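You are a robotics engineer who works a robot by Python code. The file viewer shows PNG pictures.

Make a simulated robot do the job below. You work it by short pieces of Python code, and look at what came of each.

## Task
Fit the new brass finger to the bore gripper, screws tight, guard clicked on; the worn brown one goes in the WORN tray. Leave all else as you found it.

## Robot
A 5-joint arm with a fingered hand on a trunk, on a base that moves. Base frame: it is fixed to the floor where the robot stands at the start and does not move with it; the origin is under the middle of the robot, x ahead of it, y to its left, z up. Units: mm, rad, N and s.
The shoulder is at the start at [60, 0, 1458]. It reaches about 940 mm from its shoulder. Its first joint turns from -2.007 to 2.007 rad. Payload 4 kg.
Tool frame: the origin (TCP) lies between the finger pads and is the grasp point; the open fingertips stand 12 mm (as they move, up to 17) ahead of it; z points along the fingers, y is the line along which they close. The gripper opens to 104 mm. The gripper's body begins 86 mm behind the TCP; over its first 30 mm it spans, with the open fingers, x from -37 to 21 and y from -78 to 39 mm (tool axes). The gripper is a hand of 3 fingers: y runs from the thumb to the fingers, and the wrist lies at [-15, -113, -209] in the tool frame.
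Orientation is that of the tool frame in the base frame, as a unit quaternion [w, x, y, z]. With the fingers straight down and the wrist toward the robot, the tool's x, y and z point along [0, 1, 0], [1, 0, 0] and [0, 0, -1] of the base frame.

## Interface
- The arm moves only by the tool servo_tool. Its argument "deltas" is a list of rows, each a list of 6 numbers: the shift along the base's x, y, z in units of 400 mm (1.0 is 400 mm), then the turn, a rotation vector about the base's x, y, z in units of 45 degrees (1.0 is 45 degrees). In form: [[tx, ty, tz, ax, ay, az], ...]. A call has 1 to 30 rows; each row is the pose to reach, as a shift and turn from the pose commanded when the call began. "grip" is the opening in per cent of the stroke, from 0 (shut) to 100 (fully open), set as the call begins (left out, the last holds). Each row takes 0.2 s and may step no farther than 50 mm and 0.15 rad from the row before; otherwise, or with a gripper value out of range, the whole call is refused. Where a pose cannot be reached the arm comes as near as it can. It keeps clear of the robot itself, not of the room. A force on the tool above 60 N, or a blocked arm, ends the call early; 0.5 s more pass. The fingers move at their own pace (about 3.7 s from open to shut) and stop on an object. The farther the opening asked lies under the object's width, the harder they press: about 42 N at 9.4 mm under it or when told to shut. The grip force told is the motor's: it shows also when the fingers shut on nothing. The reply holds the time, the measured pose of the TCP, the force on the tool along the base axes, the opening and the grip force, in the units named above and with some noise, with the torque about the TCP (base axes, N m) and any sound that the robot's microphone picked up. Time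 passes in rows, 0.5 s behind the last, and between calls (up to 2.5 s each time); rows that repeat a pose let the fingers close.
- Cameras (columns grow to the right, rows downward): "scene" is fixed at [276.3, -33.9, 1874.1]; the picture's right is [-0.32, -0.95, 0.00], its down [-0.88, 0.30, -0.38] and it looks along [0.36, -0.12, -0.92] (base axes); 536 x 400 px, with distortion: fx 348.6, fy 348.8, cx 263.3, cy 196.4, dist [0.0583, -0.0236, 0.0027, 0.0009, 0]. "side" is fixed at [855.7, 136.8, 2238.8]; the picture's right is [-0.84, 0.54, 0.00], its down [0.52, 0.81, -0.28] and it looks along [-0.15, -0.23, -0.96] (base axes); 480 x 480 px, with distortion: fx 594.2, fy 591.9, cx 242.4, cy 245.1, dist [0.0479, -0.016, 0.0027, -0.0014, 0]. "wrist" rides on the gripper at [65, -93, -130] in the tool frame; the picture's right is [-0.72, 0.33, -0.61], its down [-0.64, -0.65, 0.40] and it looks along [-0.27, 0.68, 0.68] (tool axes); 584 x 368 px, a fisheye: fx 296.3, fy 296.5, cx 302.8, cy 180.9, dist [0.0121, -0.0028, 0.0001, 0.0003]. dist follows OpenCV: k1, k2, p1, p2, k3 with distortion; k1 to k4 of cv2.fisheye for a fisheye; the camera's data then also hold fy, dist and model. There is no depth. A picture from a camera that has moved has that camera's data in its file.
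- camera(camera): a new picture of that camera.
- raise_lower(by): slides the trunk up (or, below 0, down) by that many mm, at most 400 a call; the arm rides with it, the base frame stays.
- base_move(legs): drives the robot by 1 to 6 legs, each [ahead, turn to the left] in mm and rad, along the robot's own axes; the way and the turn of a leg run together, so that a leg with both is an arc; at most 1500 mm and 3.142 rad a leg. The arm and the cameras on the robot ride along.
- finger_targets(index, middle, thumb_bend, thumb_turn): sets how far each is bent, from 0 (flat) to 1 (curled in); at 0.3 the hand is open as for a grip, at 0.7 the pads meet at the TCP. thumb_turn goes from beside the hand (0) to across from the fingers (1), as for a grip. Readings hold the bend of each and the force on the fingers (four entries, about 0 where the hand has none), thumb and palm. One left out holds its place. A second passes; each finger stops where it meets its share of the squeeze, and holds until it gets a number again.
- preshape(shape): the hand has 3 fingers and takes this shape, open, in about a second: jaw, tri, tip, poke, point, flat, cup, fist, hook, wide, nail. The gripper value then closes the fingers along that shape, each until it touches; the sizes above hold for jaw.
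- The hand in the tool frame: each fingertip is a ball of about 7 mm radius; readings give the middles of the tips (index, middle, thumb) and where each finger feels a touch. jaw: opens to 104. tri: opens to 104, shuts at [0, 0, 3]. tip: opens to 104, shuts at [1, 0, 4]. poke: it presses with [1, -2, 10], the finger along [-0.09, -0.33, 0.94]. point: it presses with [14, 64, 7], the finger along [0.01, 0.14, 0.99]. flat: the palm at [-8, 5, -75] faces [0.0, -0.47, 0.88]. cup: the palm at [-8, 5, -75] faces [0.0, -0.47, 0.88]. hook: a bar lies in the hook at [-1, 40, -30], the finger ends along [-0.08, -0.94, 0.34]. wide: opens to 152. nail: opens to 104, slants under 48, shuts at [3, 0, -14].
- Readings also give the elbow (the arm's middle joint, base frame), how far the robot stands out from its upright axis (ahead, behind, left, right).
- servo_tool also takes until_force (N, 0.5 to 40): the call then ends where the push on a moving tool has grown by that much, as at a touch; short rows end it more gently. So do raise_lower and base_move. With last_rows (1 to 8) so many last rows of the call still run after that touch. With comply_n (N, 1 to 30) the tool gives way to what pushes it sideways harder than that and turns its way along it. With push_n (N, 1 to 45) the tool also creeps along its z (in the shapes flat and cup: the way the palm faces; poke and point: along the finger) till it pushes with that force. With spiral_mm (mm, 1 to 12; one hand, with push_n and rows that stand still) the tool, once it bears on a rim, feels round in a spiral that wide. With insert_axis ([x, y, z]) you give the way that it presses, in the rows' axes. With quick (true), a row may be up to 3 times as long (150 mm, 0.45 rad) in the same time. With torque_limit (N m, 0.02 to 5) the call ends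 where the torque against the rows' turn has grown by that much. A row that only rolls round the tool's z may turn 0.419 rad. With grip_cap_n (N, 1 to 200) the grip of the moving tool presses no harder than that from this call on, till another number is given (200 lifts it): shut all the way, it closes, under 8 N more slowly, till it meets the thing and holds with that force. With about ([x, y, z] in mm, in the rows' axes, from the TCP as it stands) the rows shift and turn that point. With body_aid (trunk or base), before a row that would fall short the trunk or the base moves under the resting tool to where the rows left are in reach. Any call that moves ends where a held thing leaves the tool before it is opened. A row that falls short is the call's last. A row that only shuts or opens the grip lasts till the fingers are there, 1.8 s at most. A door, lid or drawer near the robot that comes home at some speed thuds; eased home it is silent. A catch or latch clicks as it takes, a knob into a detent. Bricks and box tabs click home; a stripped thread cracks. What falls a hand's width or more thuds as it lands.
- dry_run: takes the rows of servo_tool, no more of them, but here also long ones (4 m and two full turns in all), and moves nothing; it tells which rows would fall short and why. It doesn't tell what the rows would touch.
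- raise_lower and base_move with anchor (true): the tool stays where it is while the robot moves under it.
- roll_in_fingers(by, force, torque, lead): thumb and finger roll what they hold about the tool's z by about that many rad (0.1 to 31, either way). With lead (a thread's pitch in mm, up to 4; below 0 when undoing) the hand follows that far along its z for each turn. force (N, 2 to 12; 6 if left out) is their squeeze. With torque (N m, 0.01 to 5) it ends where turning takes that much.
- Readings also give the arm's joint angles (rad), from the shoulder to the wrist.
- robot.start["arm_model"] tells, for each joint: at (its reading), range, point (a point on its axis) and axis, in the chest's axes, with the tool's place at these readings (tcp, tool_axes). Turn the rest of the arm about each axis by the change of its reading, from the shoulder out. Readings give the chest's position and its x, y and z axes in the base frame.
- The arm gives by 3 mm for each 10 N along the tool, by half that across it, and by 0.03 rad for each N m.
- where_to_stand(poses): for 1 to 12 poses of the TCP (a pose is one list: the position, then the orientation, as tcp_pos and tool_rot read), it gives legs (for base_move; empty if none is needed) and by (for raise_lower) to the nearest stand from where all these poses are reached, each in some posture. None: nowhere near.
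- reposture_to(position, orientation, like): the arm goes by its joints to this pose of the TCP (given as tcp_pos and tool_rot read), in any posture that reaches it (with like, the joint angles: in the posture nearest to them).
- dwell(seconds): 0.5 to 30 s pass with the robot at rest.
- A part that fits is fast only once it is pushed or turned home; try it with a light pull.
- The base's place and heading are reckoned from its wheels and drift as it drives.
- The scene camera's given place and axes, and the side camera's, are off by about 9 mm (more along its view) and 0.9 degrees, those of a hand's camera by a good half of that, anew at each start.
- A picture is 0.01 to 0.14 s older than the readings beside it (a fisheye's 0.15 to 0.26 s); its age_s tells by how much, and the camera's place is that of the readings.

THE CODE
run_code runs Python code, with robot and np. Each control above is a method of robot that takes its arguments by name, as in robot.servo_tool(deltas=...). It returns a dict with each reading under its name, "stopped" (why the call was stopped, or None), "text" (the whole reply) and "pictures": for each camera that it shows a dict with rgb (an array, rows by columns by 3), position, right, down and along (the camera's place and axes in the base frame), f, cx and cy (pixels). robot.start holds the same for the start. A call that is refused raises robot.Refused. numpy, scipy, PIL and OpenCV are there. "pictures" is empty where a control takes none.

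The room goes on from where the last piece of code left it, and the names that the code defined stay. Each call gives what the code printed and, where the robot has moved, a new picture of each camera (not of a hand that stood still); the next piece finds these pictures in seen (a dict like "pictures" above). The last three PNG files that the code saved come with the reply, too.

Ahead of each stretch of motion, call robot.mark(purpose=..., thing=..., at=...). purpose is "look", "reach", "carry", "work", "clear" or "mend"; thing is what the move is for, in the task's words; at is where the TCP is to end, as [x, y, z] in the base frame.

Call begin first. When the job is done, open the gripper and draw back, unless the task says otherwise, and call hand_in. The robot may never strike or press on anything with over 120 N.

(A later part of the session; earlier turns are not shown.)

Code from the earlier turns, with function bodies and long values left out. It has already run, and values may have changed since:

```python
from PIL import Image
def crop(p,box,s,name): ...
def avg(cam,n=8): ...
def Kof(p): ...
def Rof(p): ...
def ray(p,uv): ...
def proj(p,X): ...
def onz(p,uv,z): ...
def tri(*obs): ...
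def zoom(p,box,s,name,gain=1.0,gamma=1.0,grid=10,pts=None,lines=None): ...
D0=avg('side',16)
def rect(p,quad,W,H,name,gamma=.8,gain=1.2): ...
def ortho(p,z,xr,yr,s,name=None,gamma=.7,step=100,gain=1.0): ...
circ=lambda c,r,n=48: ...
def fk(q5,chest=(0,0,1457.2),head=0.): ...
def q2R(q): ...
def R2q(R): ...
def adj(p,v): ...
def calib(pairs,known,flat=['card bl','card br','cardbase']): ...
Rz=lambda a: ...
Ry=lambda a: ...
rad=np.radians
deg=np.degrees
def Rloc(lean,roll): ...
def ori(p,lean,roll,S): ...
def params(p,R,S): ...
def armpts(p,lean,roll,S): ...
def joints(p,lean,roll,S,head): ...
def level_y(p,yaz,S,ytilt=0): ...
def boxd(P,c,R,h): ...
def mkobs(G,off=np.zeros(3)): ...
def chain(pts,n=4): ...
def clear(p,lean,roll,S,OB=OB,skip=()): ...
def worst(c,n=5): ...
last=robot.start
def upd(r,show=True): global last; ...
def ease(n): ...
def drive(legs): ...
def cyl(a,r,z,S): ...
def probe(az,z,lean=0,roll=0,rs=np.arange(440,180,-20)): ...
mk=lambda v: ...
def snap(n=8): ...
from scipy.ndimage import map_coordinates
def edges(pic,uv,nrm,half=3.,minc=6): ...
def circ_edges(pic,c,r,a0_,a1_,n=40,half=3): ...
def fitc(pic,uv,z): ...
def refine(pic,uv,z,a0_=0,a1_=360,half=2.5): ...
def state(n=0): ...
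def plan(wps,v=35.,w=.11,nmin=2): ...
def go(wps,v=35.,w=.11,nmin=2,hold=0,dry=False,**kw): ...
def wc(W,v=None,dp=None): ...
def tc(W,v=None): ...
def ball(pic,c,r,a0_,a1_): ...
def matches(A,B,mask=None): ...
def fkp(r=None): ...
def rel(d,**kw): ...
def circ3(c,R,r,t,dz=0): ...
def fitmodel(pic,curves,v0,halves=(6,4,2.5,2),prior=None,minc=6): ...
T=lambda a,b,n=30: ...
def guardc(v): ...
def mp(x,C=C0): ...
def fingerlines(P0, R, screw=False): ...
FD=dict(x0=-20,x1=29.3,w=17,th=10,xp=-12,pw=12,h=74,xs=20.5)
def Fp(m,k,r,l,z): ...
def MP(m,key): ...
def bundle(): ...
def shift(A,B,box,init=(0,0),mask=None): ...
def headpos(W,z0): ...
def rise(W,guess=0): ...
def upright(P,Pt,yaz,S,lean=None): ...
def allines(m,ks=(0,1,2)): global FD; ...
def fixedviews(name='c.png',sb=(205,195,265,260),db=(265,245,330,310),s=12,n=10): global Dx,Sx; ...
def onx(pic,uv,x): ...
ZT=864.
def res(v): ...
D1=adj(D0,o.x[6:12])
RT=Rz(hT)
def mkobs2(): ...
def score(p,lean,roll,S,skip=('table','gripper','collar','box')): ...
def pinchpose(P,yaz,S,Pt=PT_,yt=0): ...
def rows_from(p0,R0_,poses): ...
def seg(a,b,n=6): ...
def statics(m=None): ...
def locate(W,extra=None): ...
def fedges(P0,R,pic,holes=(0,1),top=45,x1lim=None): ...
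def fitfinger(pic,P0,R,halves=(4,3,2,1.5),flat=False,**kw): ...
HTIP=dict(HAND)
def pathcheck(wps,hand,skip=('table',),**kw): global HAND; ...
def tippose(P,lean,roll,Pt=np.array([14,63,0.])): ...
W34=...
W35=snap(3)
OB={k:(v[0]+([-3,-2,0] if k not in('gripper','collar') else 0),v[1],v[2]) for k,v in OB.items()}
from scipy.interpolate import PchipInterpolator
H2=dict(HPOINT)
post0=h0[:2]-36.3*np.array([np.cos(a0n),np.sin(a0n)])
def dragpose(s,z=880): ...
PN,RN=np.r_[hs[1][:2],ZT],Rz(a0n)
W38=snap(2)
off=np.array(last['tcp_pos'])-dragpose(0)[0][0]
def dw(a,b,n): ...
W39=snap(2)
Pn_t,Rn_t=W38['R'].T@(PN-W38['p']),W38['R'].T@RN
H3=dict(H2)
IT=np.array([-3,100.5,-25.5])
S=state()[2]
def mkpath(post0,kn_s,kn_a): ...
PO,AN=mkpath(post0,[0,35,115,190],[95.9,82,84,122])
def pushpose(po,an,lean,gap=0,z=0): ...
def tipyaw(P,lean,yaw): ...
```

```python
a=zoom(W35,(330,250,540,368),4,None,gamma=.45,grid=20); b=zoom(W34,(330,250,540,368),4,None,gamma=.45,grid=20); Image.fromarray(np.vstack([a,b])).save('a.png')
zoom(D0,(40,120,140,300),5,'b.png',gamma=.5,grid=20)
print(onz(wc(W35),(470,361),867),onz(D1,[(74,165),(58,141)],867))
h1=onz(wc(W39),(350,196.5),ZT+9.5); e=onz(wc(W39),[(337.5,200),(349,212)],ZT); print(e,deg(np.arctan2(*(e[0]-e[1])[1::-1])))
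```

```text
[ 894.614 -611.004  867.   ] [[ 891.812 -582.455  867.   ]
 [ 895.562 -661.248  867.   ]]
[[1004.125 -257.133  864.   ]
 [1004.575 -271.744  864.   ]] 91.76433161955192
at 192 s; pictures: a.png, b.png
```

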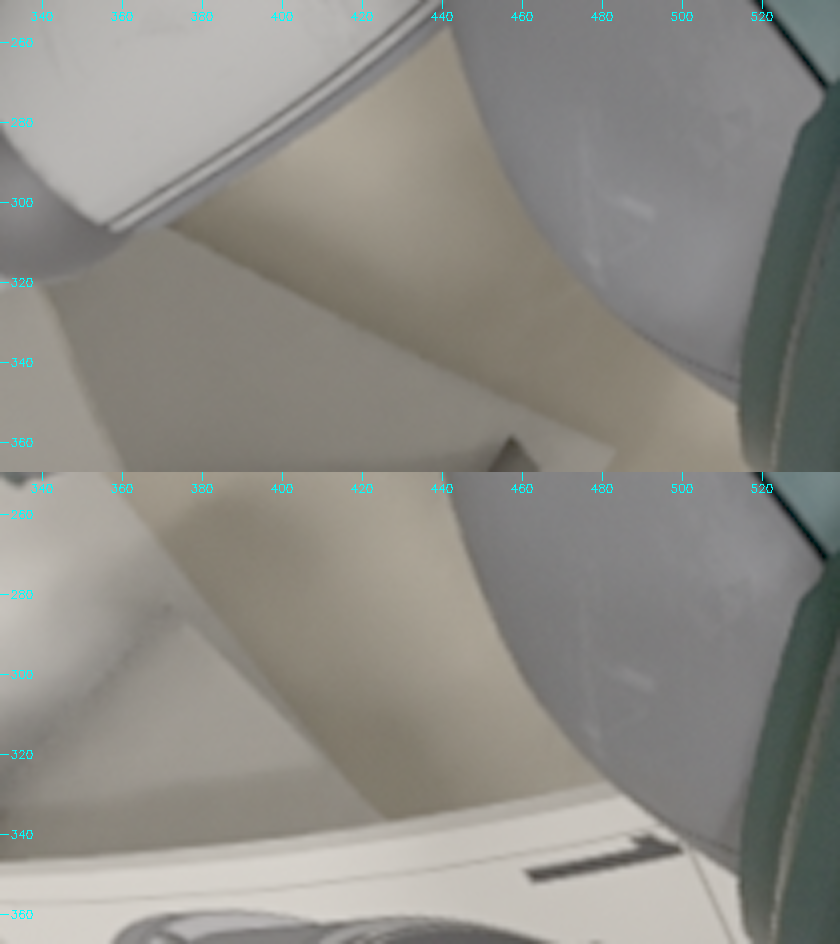

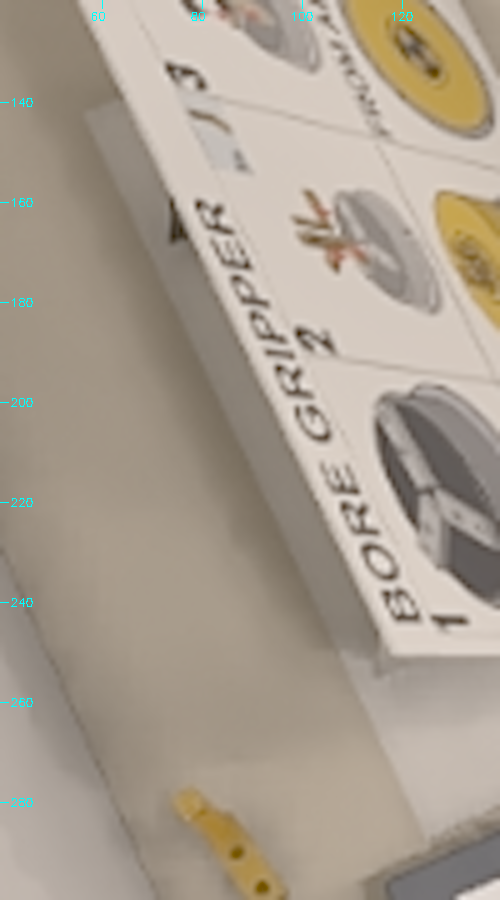

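```python
OB['strut']=(np.array([860,-320,940.]),RT,np.array([50,5,76.]))
a0n=rad(88.5); post0=h1[:2]-36.3*np.array([np.cos(a0n),np.sin(a0n)]); OB['newpost']=(np.r_[post0,898.],Rz(a0n),np.array([4.3,5.7,33.7]))
p,R,S=state(); l,ro,_=params(p,R,S); LP=rad(-28)
tB=pushpose(post0,a0n,LP,gap=16,z=0); tA=pushpose(post0,a0n,LP,gap=16,z=85); print(tA)
w=[(p+[-2,6,25],l,ro),(p+[-12,4,75],l,ro-.1),((955,-262,1003),LP-.04,-.75),((985,-330,1003),LP,-1.35),tA]
H2['thumb']=chain([[10,-45,-95,16],[4,-58,-55,14],[2,-72,-28,9],[2.7,-77,-6,8]])
c_=pathcheck(w,H2); print(c_)
if c_[0][1]>12:
    robot.mark(purpose='mend',thing='new brass finger',at=[float(x) for x in tB[0]])
    if go(w,v=16,w=.1):
        upd(robot.finger_targets(index=.05,middle=.05,thumb_bend=.45))
        W40=snap(2); PN,RN=np.r_[post0+15.5*np.array([np.cos(a0n),np.sin(a0n)]),ZT],Rz(a0n)
        zoom(W40,(200,40,460,260),5,'a.png',gamma=.55,pts=proj(tc(W40),W40['tips']),lines=[proj(wc(W40),L) for L in fingerlines(PN,RN)])
```

```text
(array([ 997.059, -417.326,  999.291]), np.float64(-0.4886921905584123), np.float64(-1.6467272311025658))
[(('forearm', 'wall'), 18, [997.0, -417.0, 999.0]), (('wrist', 'wall'), 18, [997.0, -417.0, 999.0]), (('palm', 'wall'), 20, [955.0, -234.0, 918.0]), (('cam', 'card'), 21, [986.0, -340.0, 1003.0]), (('middle', 'wall'), 23, [955.0, -234.0, 918.0]), (('thumb', 'strut'), 26, [957.0, -267.0, 1003.0])]
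time_s: 196.9 | tcp_pos: [997.4, -418.2, 996.1] | wrist_force: [0.2, -0.1, 0.7] | torque: [-0.03, -0.03, -0.01] | width: 125.9 | grip_force: 0.1 | shape: fingers | bend: [0.26, 0.29, 0.0, 0.95] | finger forces: [0.0, 0.1, 0.0, 0.1, 0.0, 0.1] | fingertips: [[6.1, 63.6, 0.4], [-16.8, 59.6, 5.0], [2.7, -76.9, -6.2]] | joint angles: [0.445, 1.295, 0.0, 1.293, 0.0, 0.401, -1.648]
   >> None ["joints allow a turn about the tool's z of: [0.349, 0.0]"]
time_s: 198.1 | tcp_pos: [997.0, -417.7, 996.0] | wrist_force: [0.2, -0.7, 1.2] | torque: [-0.02, 0.01, -0.02] | width: 127.5 | grip_force: 0.1 | shape: fingers | bend: [0.05, 0.05, 0.33, 1.0] | finger forces: [0.0, 0.0, 0.0, 0.1, 0.0, 0.1] | fingertips: [[9.6, 90.7, -18.3], [-10.8, 99.1, -12.7], [-0.8, -48.5, 3.2]] | joint angles: [0.445, 1.295, 0.0, 1.295, 0.0, 0.4, -1.646]
   >> None ['mean force: [0.03, 0.17, -0.01]']
at 198 s; pictures: scene, wrist, side, a.png
```

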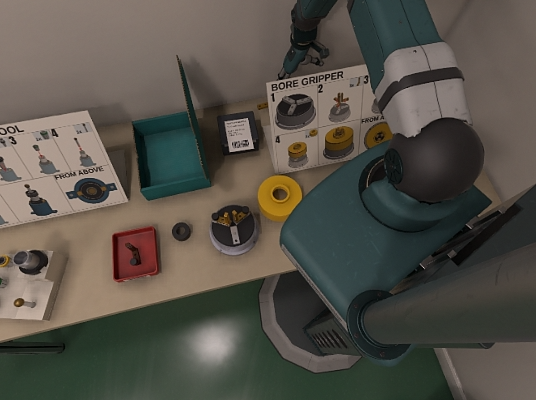

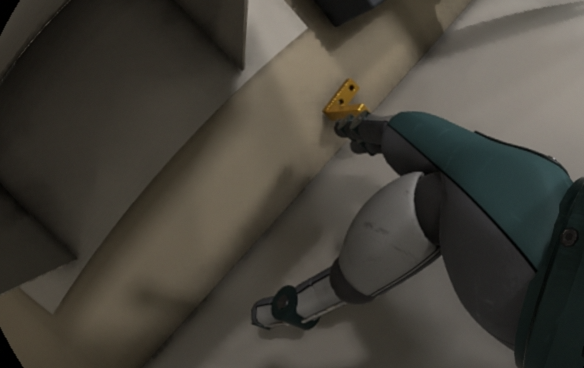

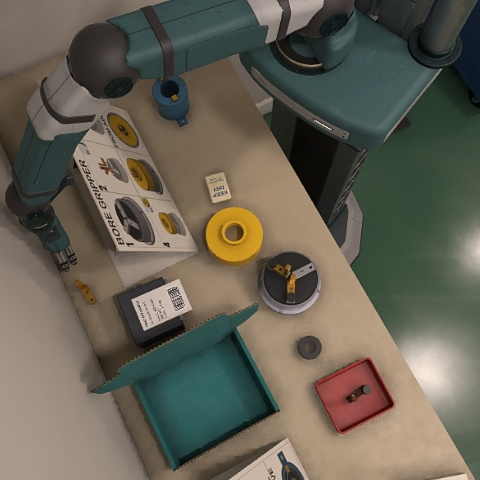

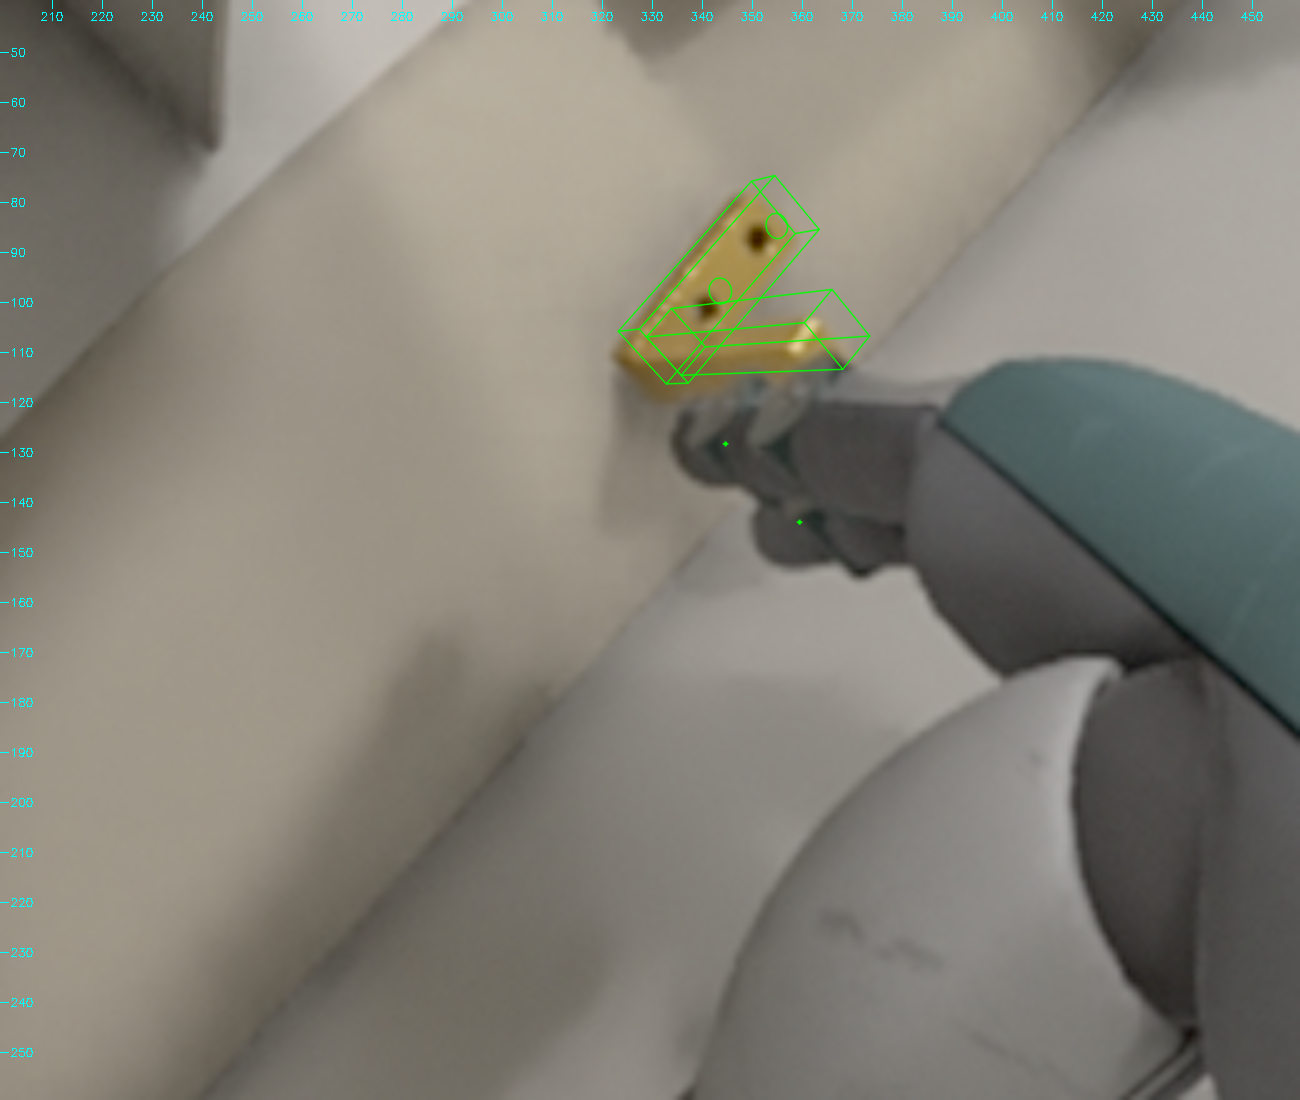

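```python
ZL=861.7
c=wc(W40); hs=onz(c,[(351,87.3),(341,101.3)],ZL+9.5); an0=np.arctan2(*(hs[0]-hs[1])[1::-1]); print(hs,deg(an0),onz(c,[(322,110.5),(331.5,120.5),(348.5,78.5)],ZL),'wall',onz(c,[(346,142),(242,257),(420,60)],ZL))
upd(robot.finger_targets(middle=.078))
tp=np.array(last['fingertips']); IT=(tp[0]+tp[1])/2; print(tp@state()[1].T)
an0=rad(92); post0=hs[0][:2]-36.3*np.array([np.cos(an0),np.sin(an0)]); print(post0)
def pushpose(po,an,lean,gap=0,z=0): return tipyaw(np.r_[po-(10.3+gap)*np.array([np.cos(an),np.sin(an)]),ZL+12.5+z],lean,an+np.pi/2)
H3['index']=chain([[10,25,-78,9],[10,62,-47,9],[10,79,-31,8],[*tp[0],7]]); H3['middle']=chain([[-16,25,-78,9],[-14,62,-45,9],[-12,80,-26,8],[*tp[1],7]]); H3['thumb']=chain([[10,-45,-95,16],[4,-48,-55,14],[0,-48,-18,9],[0,-44,3,8]])
OB['newpost']=(np.r_[post0,896.],Rz(an0),np.array([4.3,5.7,33.7]))
w=[pushpose(post0,an0,LP,14,45),pushpose(post0,an0,LP,10,8),pushpose(post0,an0,LP,5,0)]
c_=pathcheck(w,H3); print(c_)
go(w,v=4.5,until_force=2.5,hold=1)
W41=snap(3); print(W41['p']+W41['tips']@W41['R'].T); PN,RN=np.r_[post0+15.5*np.array([np.cos(an0),np.sin(an0)]),ZL],Rz(an0)
zoom(W41,(300,55,420,175),9,'a.png',gamma=.5,pts=proj(tc(W41),W41['tips']),lines=[proj(wc(W41),L) for L in fingerlines(PN,RN)])
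```

```text
[[1009.953 -263.727  871.2  ]
 [1011.273 -284.033  871.2  ]] 93.72047105472654 [[1004.725 -303.388  861.7  ]
 [1020.363 -303.553  861.7  ]
 [1004.544 -253.565  861.7  ]] wall [[1050.086 -308.746  861.7  ]
 [1036.746 -477.262  861.7  ]
 [1063.492 -149.581  861.7  ]]
time_s: 199.2 | tcp_pos: [997.0, -417.7, 996.0] | wrist_force: [-0.2, -0.4, 0.0] | torque: [-0.01, -0.04, -0.02] | width: 128.4 | grip_force: 0.0 | shape: fingers | bend: [0.05, 0.07, 0.16, 1.0] | finger forces: [0.0, 0.0, 0.0, 0.0, 0.1, 0.0] | fingertips: [[9.6, 90.7, -18.3], [-11.3, 96.6, -10.8], [-1.3, -50.5, 3.1]] | joint angles: [0.445, 1.295, 0.0, 1.295, 0.0, 0.4, -1.646]
   >> None ['mean force: [-0.13, 0.14, 0.17]']
[[ -1.103  83.015 -41.962]
 [ 20.988  82.504 -48.253]
 [ -4.11  -41.758  28.301]]
[1011.22  -300.005]
[(('middle', 'newpost'), 5, [1007.0, -398.0, 920.0]), (('index', 'newpost'), 5, [1007.0, -398.0, 920.0]), (('forearm', 'wall'), 11, [1007.0, -407.0, 964.0]), (('wrist', 'wall'), 11, [1007.0, -407.0, 964.0]), (('cam', 'card'), 14, [1004.0, -410.0, 974.0]), (('palm', 'wall'), 18, [1007.0, -407.0, 964.0])]
time_s: 203.5 | tcp_pos: [1007.2, -398.7, 922.0] | wrist_force: [-0.4, 0.2, -0.8] | torque: [0.02, 0.0, 0.01] | width: 128.3 | grip_force: 0.3 | shape: fingers | bend: [0.05, 0.07, 0.15, 1.0] | finger forces: [0.0, 0.5, 0.0, 0.0, 0.0, 0.0] | fingertips: [[9.6, 90.7, -18.3], [-10.9, 96.2, -11.0], [-1.6, -50.2, 2.8]] | joint angles: [0.41, 1.518, 0.0, 1.066, 0.0, 0.396, -1.676]
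   >> None ['touch: [-, [-11.6, 77.6, -55.2], -]', "joints allow a turn about the tool's z of: [0.349, 0.0]"]
[[1001.074 -316.033  879.784]
 [1022.73  -315.387  873.917]
 [1005.869 -440.124  950.509]]
at 204 s; pictures: scene, wrist, side, a.png
```

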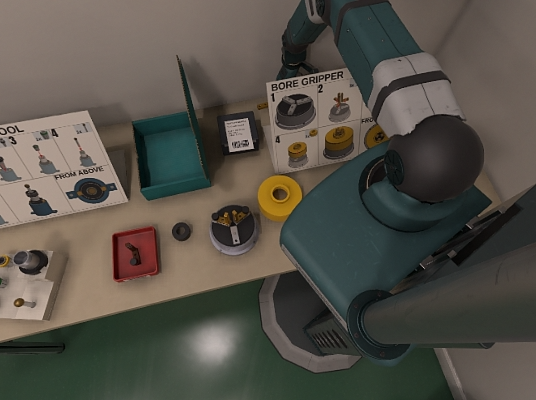

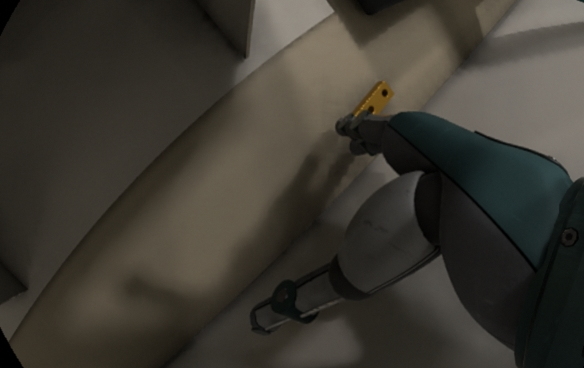

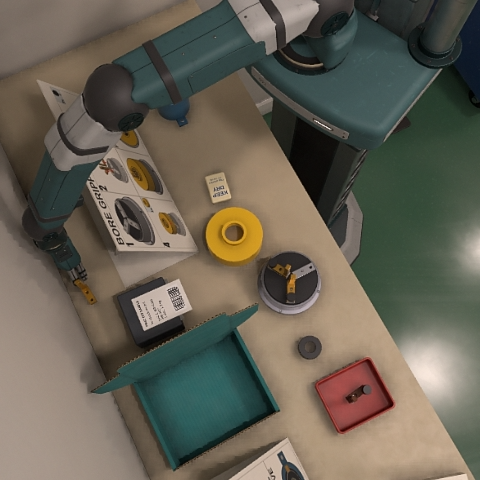

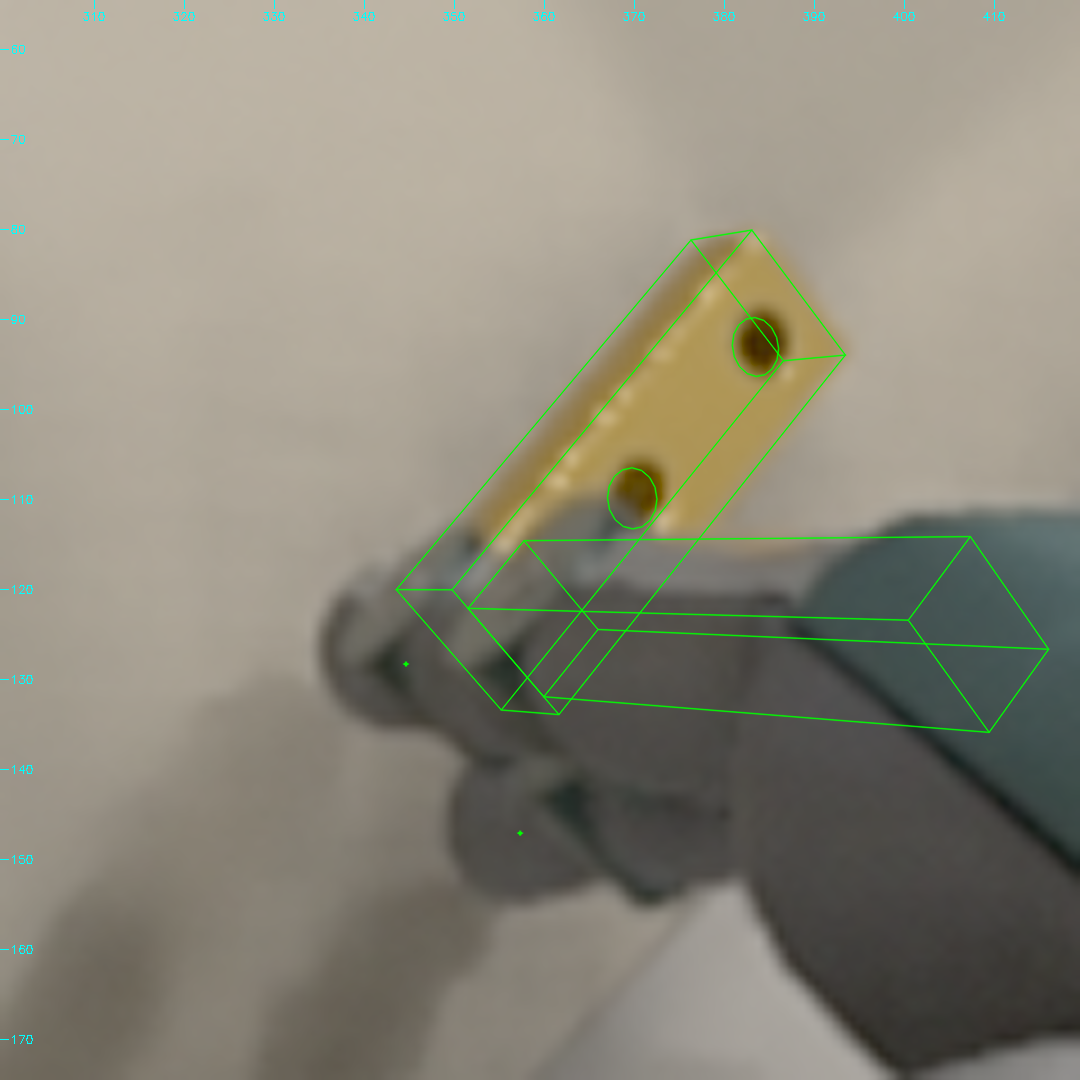

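```python
robot.mark(purpose='work',thing='new brass finger',at=[1010,-215,920])
upd(robot.finger_targets(index=0.,middle=.02))
print(np.array(last['fingertips'])@state()[1].T)
p,R,S=state(); tp=np.array(last['fingertips']); IT=(tp[0]+tp[1])/2; m0=p+R@IT; print(m0)
go([tipyaw(m0+[-.3,6,-2],LP,rad(181)),tipyaw(m0+[0,20,-2],LP,rad(179))],v=3,until_force=4)
W42=snap(3); print(W42['p']+W42['tips']@W42['R'].T)
Pn_t,Rn_t=W41['R'].T@(PN-W41['p']),W41['R'].T@RN
zoom(W42,(300,55,420,175),9,'a.png',gamma=.5,pts=proj(tc(W42),W42['tips']),lines=[proj(tc(W42),L) for L in fingerlines(Pn_t,Rn_t)])
fixedviews(sb=(235,80,285,130),db=(62,262,112,312),s=14,n=3)
```

```text
time_s: 204.8 | tcp_pos: [1007.1, -398.6, 922.1] | wrist_force: [0.2, -0.2, 0.4] | torque: [0.02, -0.01, -0.03] | width: 135.0 | grip_force: 0.0 | shape: fingers | bend: [0.0, 0.02, 0.32, 1.0] | finger forces: [0.0, 0.0, 0.1, 0.0, 0.0, 0.0] | fingertips: [[10.5, 96.0, -24.1], [-10.4, 103.3, -17.8], [-0.8, -50.8, 2.5]] | joint angles: [0.41, 1.518, 0.0, 1.068, 0.0, 0.396, -1.676]
   >> None ['mean force: [0.04, -0.14, -0.1]']
[[ -7.499  90.367 -41.045]
 [ 14.526  93.062 -47.162]
 [ -2.204 -41.745  28.983]]
[1010.613 -306.886  877.996]
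time_s: 206.7 | tcp_pos: [1001.1, -378.2, 917.8] | wrist_force: [-0.3, 0.9, 0.6] | torque: [0.0, 0.02, 0.0] | width: 133.1 | grip_force: 0.2 | shape: fingers | bend: [0.0, 0.02, 0.32, 1.0] | finger forces: [0.0, 0.3, 0.0, 0.0, 0.0, 0.0] | fingertips: [[10.5, 96.0, -24.1], [-11.0, 104.3, -16.9], [-1.3, -48.7, 3.8]] | joint angles: [0.379, 1.52, 0.0, 1.082, 0.0, 0.38, -1.592]
   >> None ['touch: [-, [-9.3, 99.2, -35.4], -]', "joints allow a turn about the tool's z of: [0.175, -0.175]"]
[[ 998.536 -287.039  877.923]
 [1021.5   -285.193  870.697]
 [ 997.461 -419.268  944.03 ]]
at 207 s; pictures: scene, wrist, side, a.png, c.png
```

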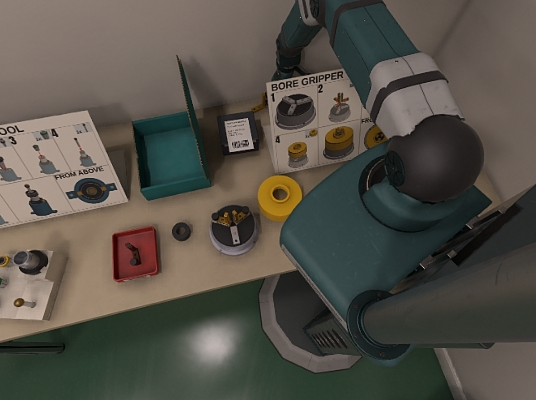

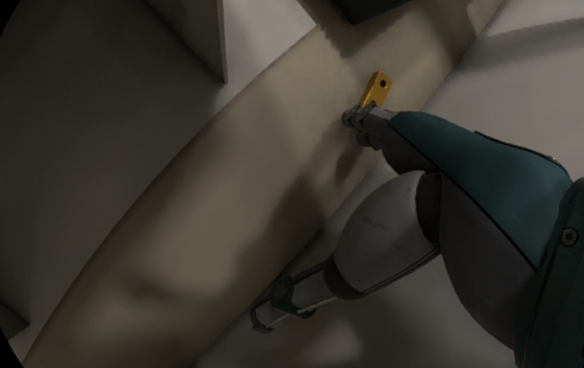

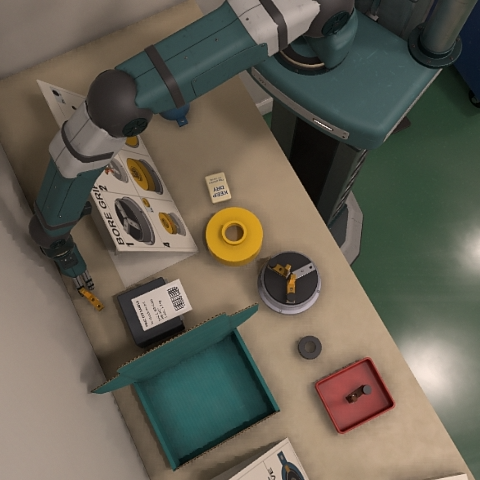

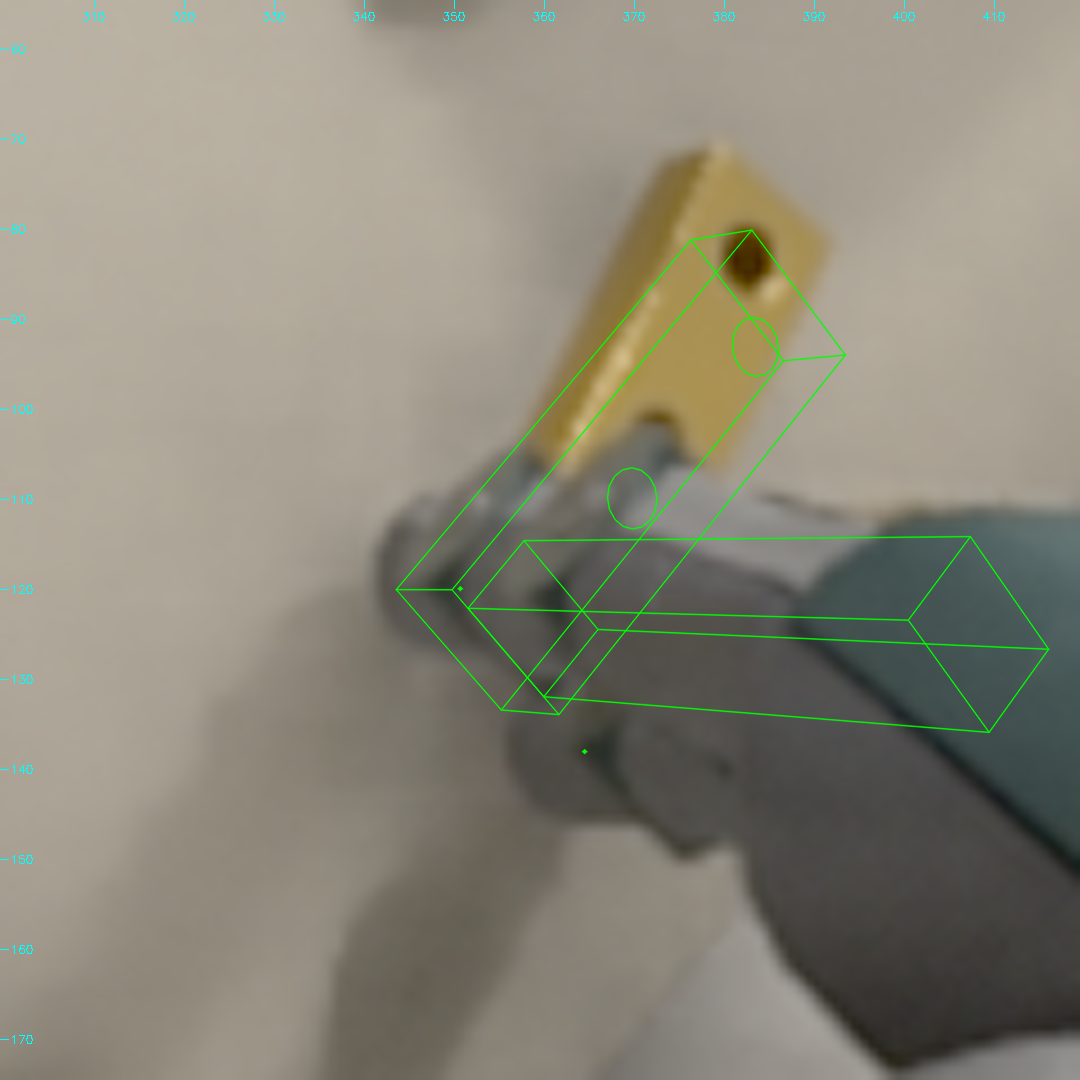

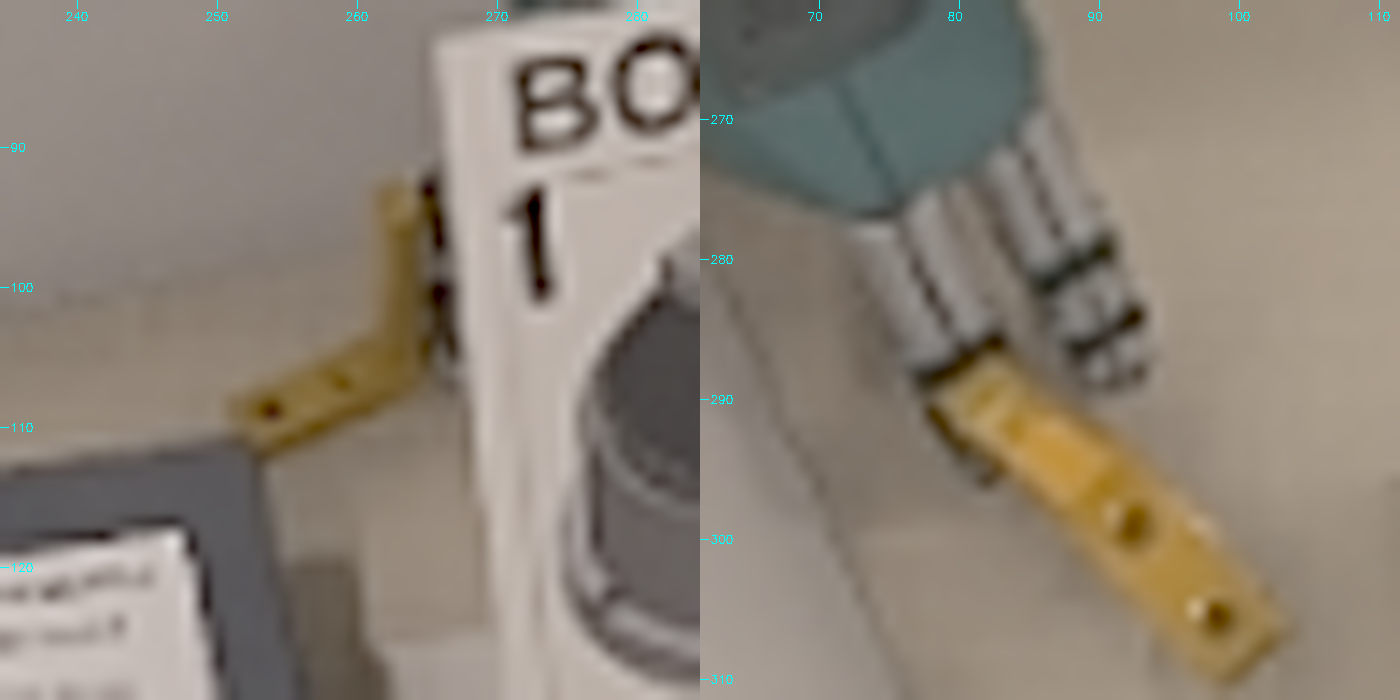

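```python
def newpose(W,P0,an):
    c=wc(W); f=FD; w=f['w']/2
    def cv(v):
        C=[seg((2,w,0),(f['x1'],w,0),8),seg((4,-w,f['th']),(f['x1'],-w,f['th']),8),seg((f['x1'],-w,f['th']),(f['x1'],w,f['th']),6),circ3((f['xs'],0,f['th']),np.eye(3),2.9,T(0,330,10))]
        return [np.r_[v[:2],ZL]+k@Rz(v[2]).T for k in C]
    im=W['flt']; yel=(im[...,0]-im[...,2])/(im[...,0]+im[...,2]+20); best=None
    gx,gy=np.meshgrid(np.linspace(6,34,15),np.linspace(-13,8,12)); ins=np.where((gx<f['x1'])&(np.abs(gy)<=8),1.,-1.).ravel(); g=np.c_[gx.ravel(),gy.ravel(),np.full(gx.size,f['th'])]
    for da in rad(np.arange(-30,31,5)):
        for dx in np.arange(-10,11,2):
            for dy in np.arange(-8,9,2):
                u=proj(c,np.r_[P0[0]+dx,P0[1]+dy,ZL]+g@Rz(an+da).T); sc=(np.clip(map_coordinates(yel,[u[:,1],u[:,0]],order=1),.2,.5)-.35)@ins
                if best is None or sc>best[0]: best=(sc,[P0[0]+dx,P0[1]+dy,an+da])
    v,m,k=fitmodel(c,cv,best[1],halves=(5,4,3,2),minc=4); po=v[:2]-15.5*np.array([np.cos(v[2]),np.sin(v[2])])
    print('pin hole',v[:2].round(1),'post',po.round(1),'yaw',deg(v[2]).round(1),round(m,2),k); return np.r_[v[:2],ZL],v[2],po
PN,an,po=newpose(W42,(1008,-258),rad(101))
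upd(robot.finger_targets(middle=.032))
p,R,S=state(); m0=p+R@IT; print(m0); OB.pop('newpost',None)
w=[tipyaw(m0+[3,-1,0],LP,rad(179)),tipyaw(m0+[3.3,6,0],LP,rad(179)),tipyaw(m0+[1.5,45,0],LP,rad(179))]
print(pathcheck(w,H3)); go(w,v=3.5,until_force=4)
W43=snap(3); PN,an,po=newpose(W43,PN[:2]+[0,44],an); print(W43['p']+W43['tips']@W43['R'].T)
zoom(W43,(300,55,420,175),7,'a.png',gamma=.5,pts=proj(tc(W43),W43['tips']),lines=[proj(wc(W43),L) for L in fingerlines(PN,Rz(an))])
fixedviews(sb=(220,80,270,130),db=(72,280,122,330),s=14,n=3)
```

```text
pin hole [1008.1 -259.3] post [1011.4 -274.4] yaw 102.1 0.15 32
time_s: 207.5 | tcp_pos: [1001.1, -378.0, 917.7] | wrist_force: [-0.3, 0.7, 0.7] | torque: [-0.01, -0.03, -0.02] | width: 133.1 | grip_force: 0.1 | shape: fingers | bend: [0.0, 0.03, 0.32, 1.0] | finger forces: [0.0, 0.0, 0.0, 0.1, 0.1, 0.0] | fingertips: [[10.5, 96.0, -24.1], [-9.4, 102.4, -14.8], [-1.3, -48.7, 3.8]] | joint angles: [0.379, 1.52, 0.0, 1.082, 0.0, 0.38, -1.592]
   >> None ['mean force: [-0.17, -0.05, -0.27]']
[1009.615 -286.036  874.815]
[(('forearm', 'wall'), 14, [1004.0, -375.0, 918.0]), (('wrist', 'wall'), 14, [1004.0, -375.0, 918.0]), (('middle', 'wall'), 19, [1004.0, -375.0, 918.0]), (('palm', 'wall'), 21, [1004.0, -375.0, 918.0]), (('cam', 'card'), 27, [1003.0, -333.0, 917.0]), (('thumb', 'wall'), 33, [1004.0, -375.0, 918.0])]
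time_s: 210.6 | tcp_pos: [1003.5, -334.3, 918.7] | wrist_force: [-0.2, 0.2, 0.8] | torque: [0.02, 0.01, -0.01] | width: 133.1 | grip_force: 0.1 | shape: fingers | bend: [0.0, 0.03, 0.32, 1.0] | finger forces: [0.0, 0.3, 0.0, 0.1, 0.1, 0.0] | fingertips: [[11.7, 95.5, -24.2], [-9.4, 102.4, -14.8], [-1.3, -48.7, 3.8]] | joint angles: [0.305, 1.522, 0.0, 1.075, 0.0, 0.386, -1.518]
   >> None ['touch: [-, [-5.1, 77.4, -55.3], -]', "joints allow a turn about the tool's z of: [0.0, -0.175]"]
pin hole [ 999.7 -221.8] post [1009.4 -233.9] yaw 128.6 0.14 32
[[ 999.243 -243.093  879.893]
 [1021.919 -243.489  871.719]
 [1000.055 -375.64   944.526]]
at 211 s; pictures: scene, wrist, side, a.png, c.png
```

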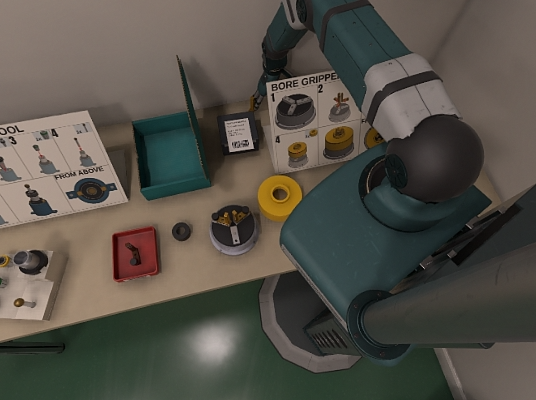

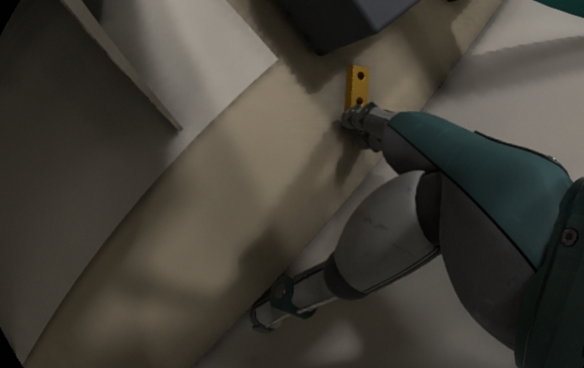

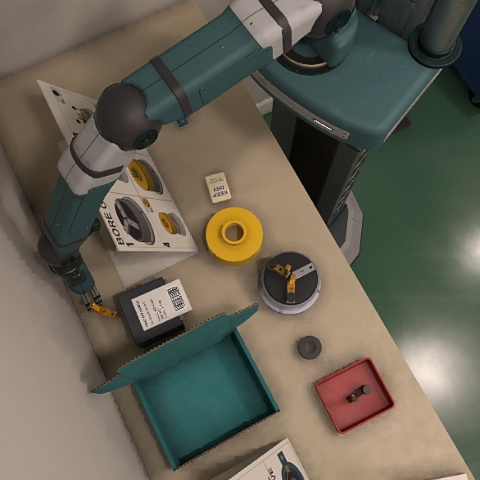

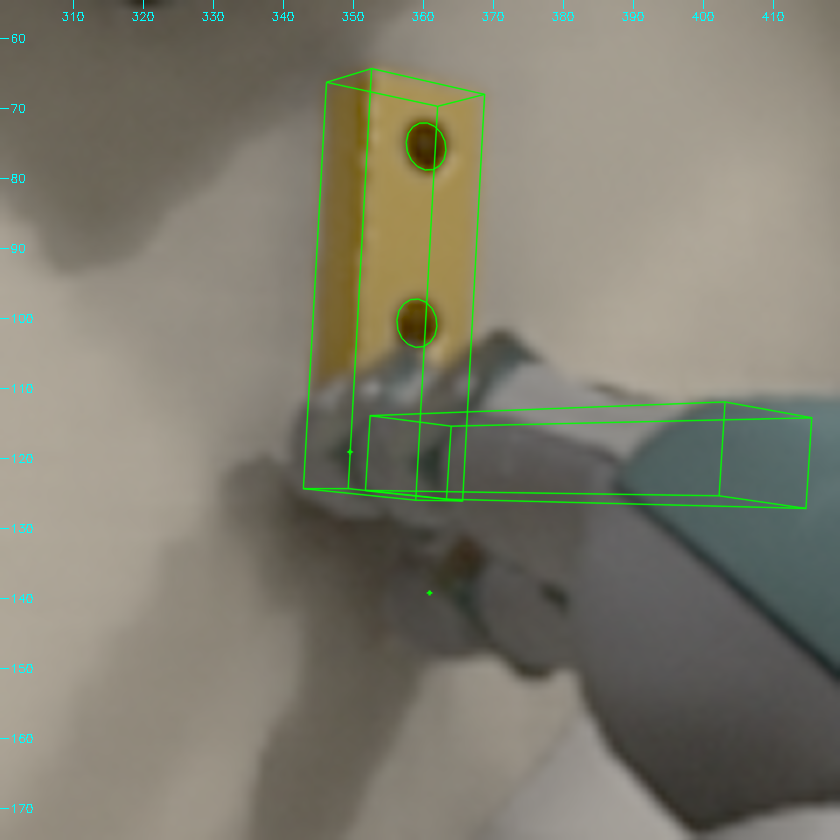

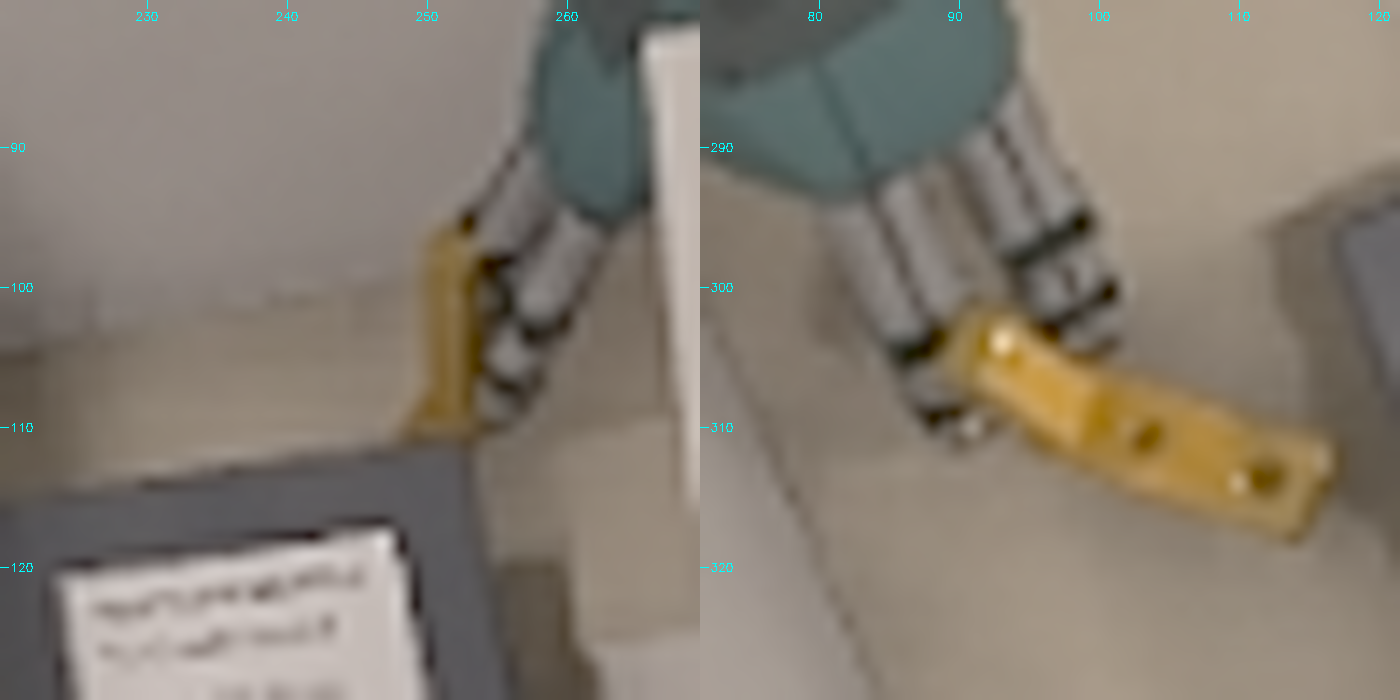

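```python
IT=np.array([-9.8,102.6,-15.2]); p,R,S=state(); m0=p+R@IT; print(m0)
H3['index']=chain([[10,25,-78,9],[10,66,-51,9],[11,83,-36,8],[11,96,-24,7]]); H3['middle']=chain([[-16,25,-78,9],[-13,70,-50,9],[-11,88,-31,8],[*IT,7]])
LP2=rad(-31); u=np.array([np.cos(an),np.sin(an)]); n=np.array([-u[1],u[0]]); cpt=po+(9-4.25)*u+15*n; d=np.array([np.cos(rad(82)),np.sin(rad(82))]); zt_=870.3
w=[tipyaw(m0+[-1,-10,0],LP,rad(179)),tipyaw(np.r_[cpt-13*d+[2,0],zt_+.5],LP2,rad(179)),tipyaw(np.r_[cpt-6*d,zt_],LP2,rad(179)),tipyaw(np.r_[cpt+32*d,zt_],LP2,rad(179))]
c_=pathcheck(w,H3); print(c_)
if c_[0][1]>9:
    go(w,v=4,until_force=4)
W44=snap(3); PN,an,po=newpose(W44,PN[:2]+30*d,an); print(W44['p']+W44['tips']@W44['R'].T)
zoom(W44,(310,55,430,175),7,'a.png',gamma=.5,pts=proj(tc(W44),W44['tips']),lines=[proj(wc(W44),L) for L in fingerlines(PN,Rz(an))])
fixedviews(sb=(215,80,265,130),db=(78,290,128,340),s=14,n=3)
```

```text
[1022.288 -243.095  871.982]
[(('cam', 'card'), 9, [978.0, -338.0, 918.0]), (('index', 'printer'), 10, [983.0, -299.0, 918.0]), (('forearm', 'wall'), 19, [1003.0, -341.0, 919.0]), (('wrist', 'wall'), 19, [1003.0, -341.0, 919.0]), (('palm', 'printer'), 22, [983.0, -299.0, 918.0]), (('palm', 'wall'), 26, [1003.0, -341.0, 919.0])]
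pin hole [1003.4 -193.4] post [1018.8 -191.9] yaw 185.6 0.09 9
[[ 999.243 -243.093  879.893]
 [1021.919 -243.489  871.719]
 [1000.055 -375.64   944.526]]
at 211 s; pictures: a.png, c.png
```

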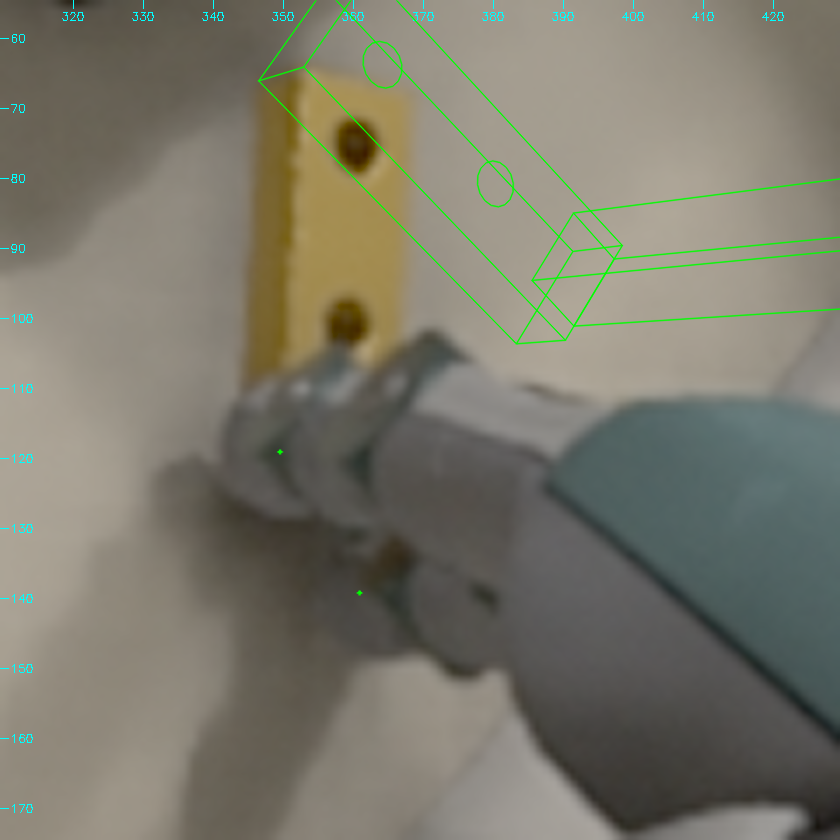

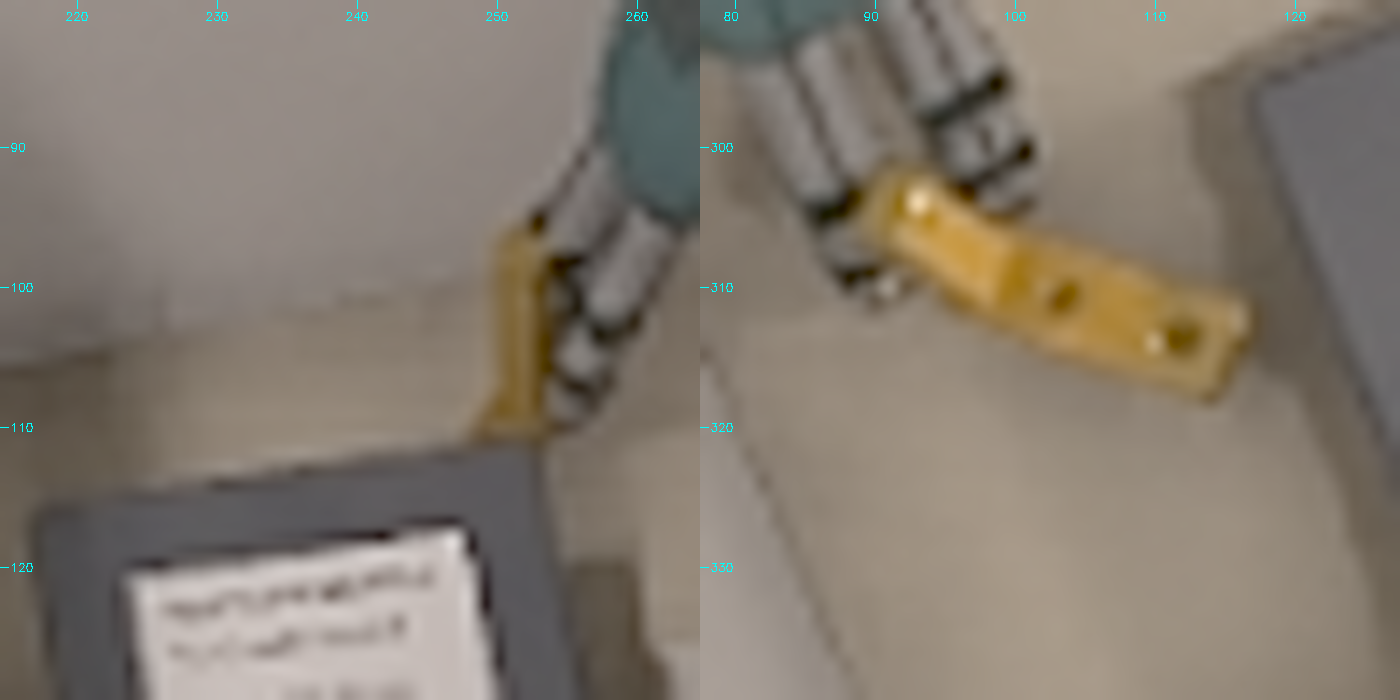

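```python
PN,an,po=newpose(W44,(999.7,-221.8),rad(128.6)); LP2=rad(-31.5); YW=rad(184)
w=[tipyaw(m0+[-1,-10,0],LP,rad(180)),tipyaw(np.r_[cpt-13*d+[2,0],zt_+.5],LP2,YW),tipyaw(np.r_[cpt-6*d,zt_],LP2,YW),tipyaw(np.r_[cpt+30*d,zt_],LP2,YW)]
c_=pathcheck(w,H3); print(c_)
if c_[0][1]>=9:
    go(w,v=4,until_force=4)
    W44=snap(3); PN,an,po=newpose(W44,PN[:2]+29*d,an); print(W44['p']+W44['tips']@W44['R'].T)
    zoom(W44,(310,55,430,175),7,'a.png',gamma=.5,pts=proj(tc(W44),W44['tips']),lines=[proj(wc(W44),L) for L in fingerlines(PN,Rz(an))])
    fixedviews(sb=(215,80,265,130),db=(78,290,128,340),s=14,n=3)
```

```text
pin hole [ 999.8 -221.8] post [1009.5 -233.8] yaw 128.9 0.12 32
[(('index', 'printer'), 12, [991.0, -302.0, 919.0]), (('cam', 'card'), 17, [986.0, -339.0, 919.0]), (('forearm', 'wall'), 18, [1004.0, -341.0, 919.0]), (('wrist', 'wall'), 18, [1004.0, -341.0, 919.0]), (('palm', 'printer'), 25, [991.0, -302.0, 919.0]), (('palm', 'wall'), 25, [1004.0, -341.0, 919.0])]
time_s: 214.7 | tcp_pos: [990.0, -299.9, 917.0] | wrist_force: [-0.1, -0.3, -0.5] | torque: [0.0, 0.0, -0.01] | width: 133.1 | grip_force: 0.2 | shape: fingers | bend: [0.0, 0.04, 0.32, 1.0] | finger forces: [0.1, 0.1, 0.0, 0.0, 0.0, 0.0] | fingertips: [[11.7, 95.5, -24.2], [-10.7, 100.7, -16.1], [-1.3, -48.7, 3.8]] | joint angles: [0.244, 1.522, 0.0, 1.073, 0.0, 0.447, -1.543]
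   >> None ["joints allow a turn about the tool's z of: [0.175, -0.175]"]
pin hole [ 990.6 -203.7] post [ 990.2 -219.2] yaw 88.5 0.23 15
[[ 975.857 -209.654  878.291]
 [ 999.091 -208.73   870.961]
 [ 991.55  -341.191  943.086]]
at 215 s; pictures: scene, wrist, side, a.png, c.png
```

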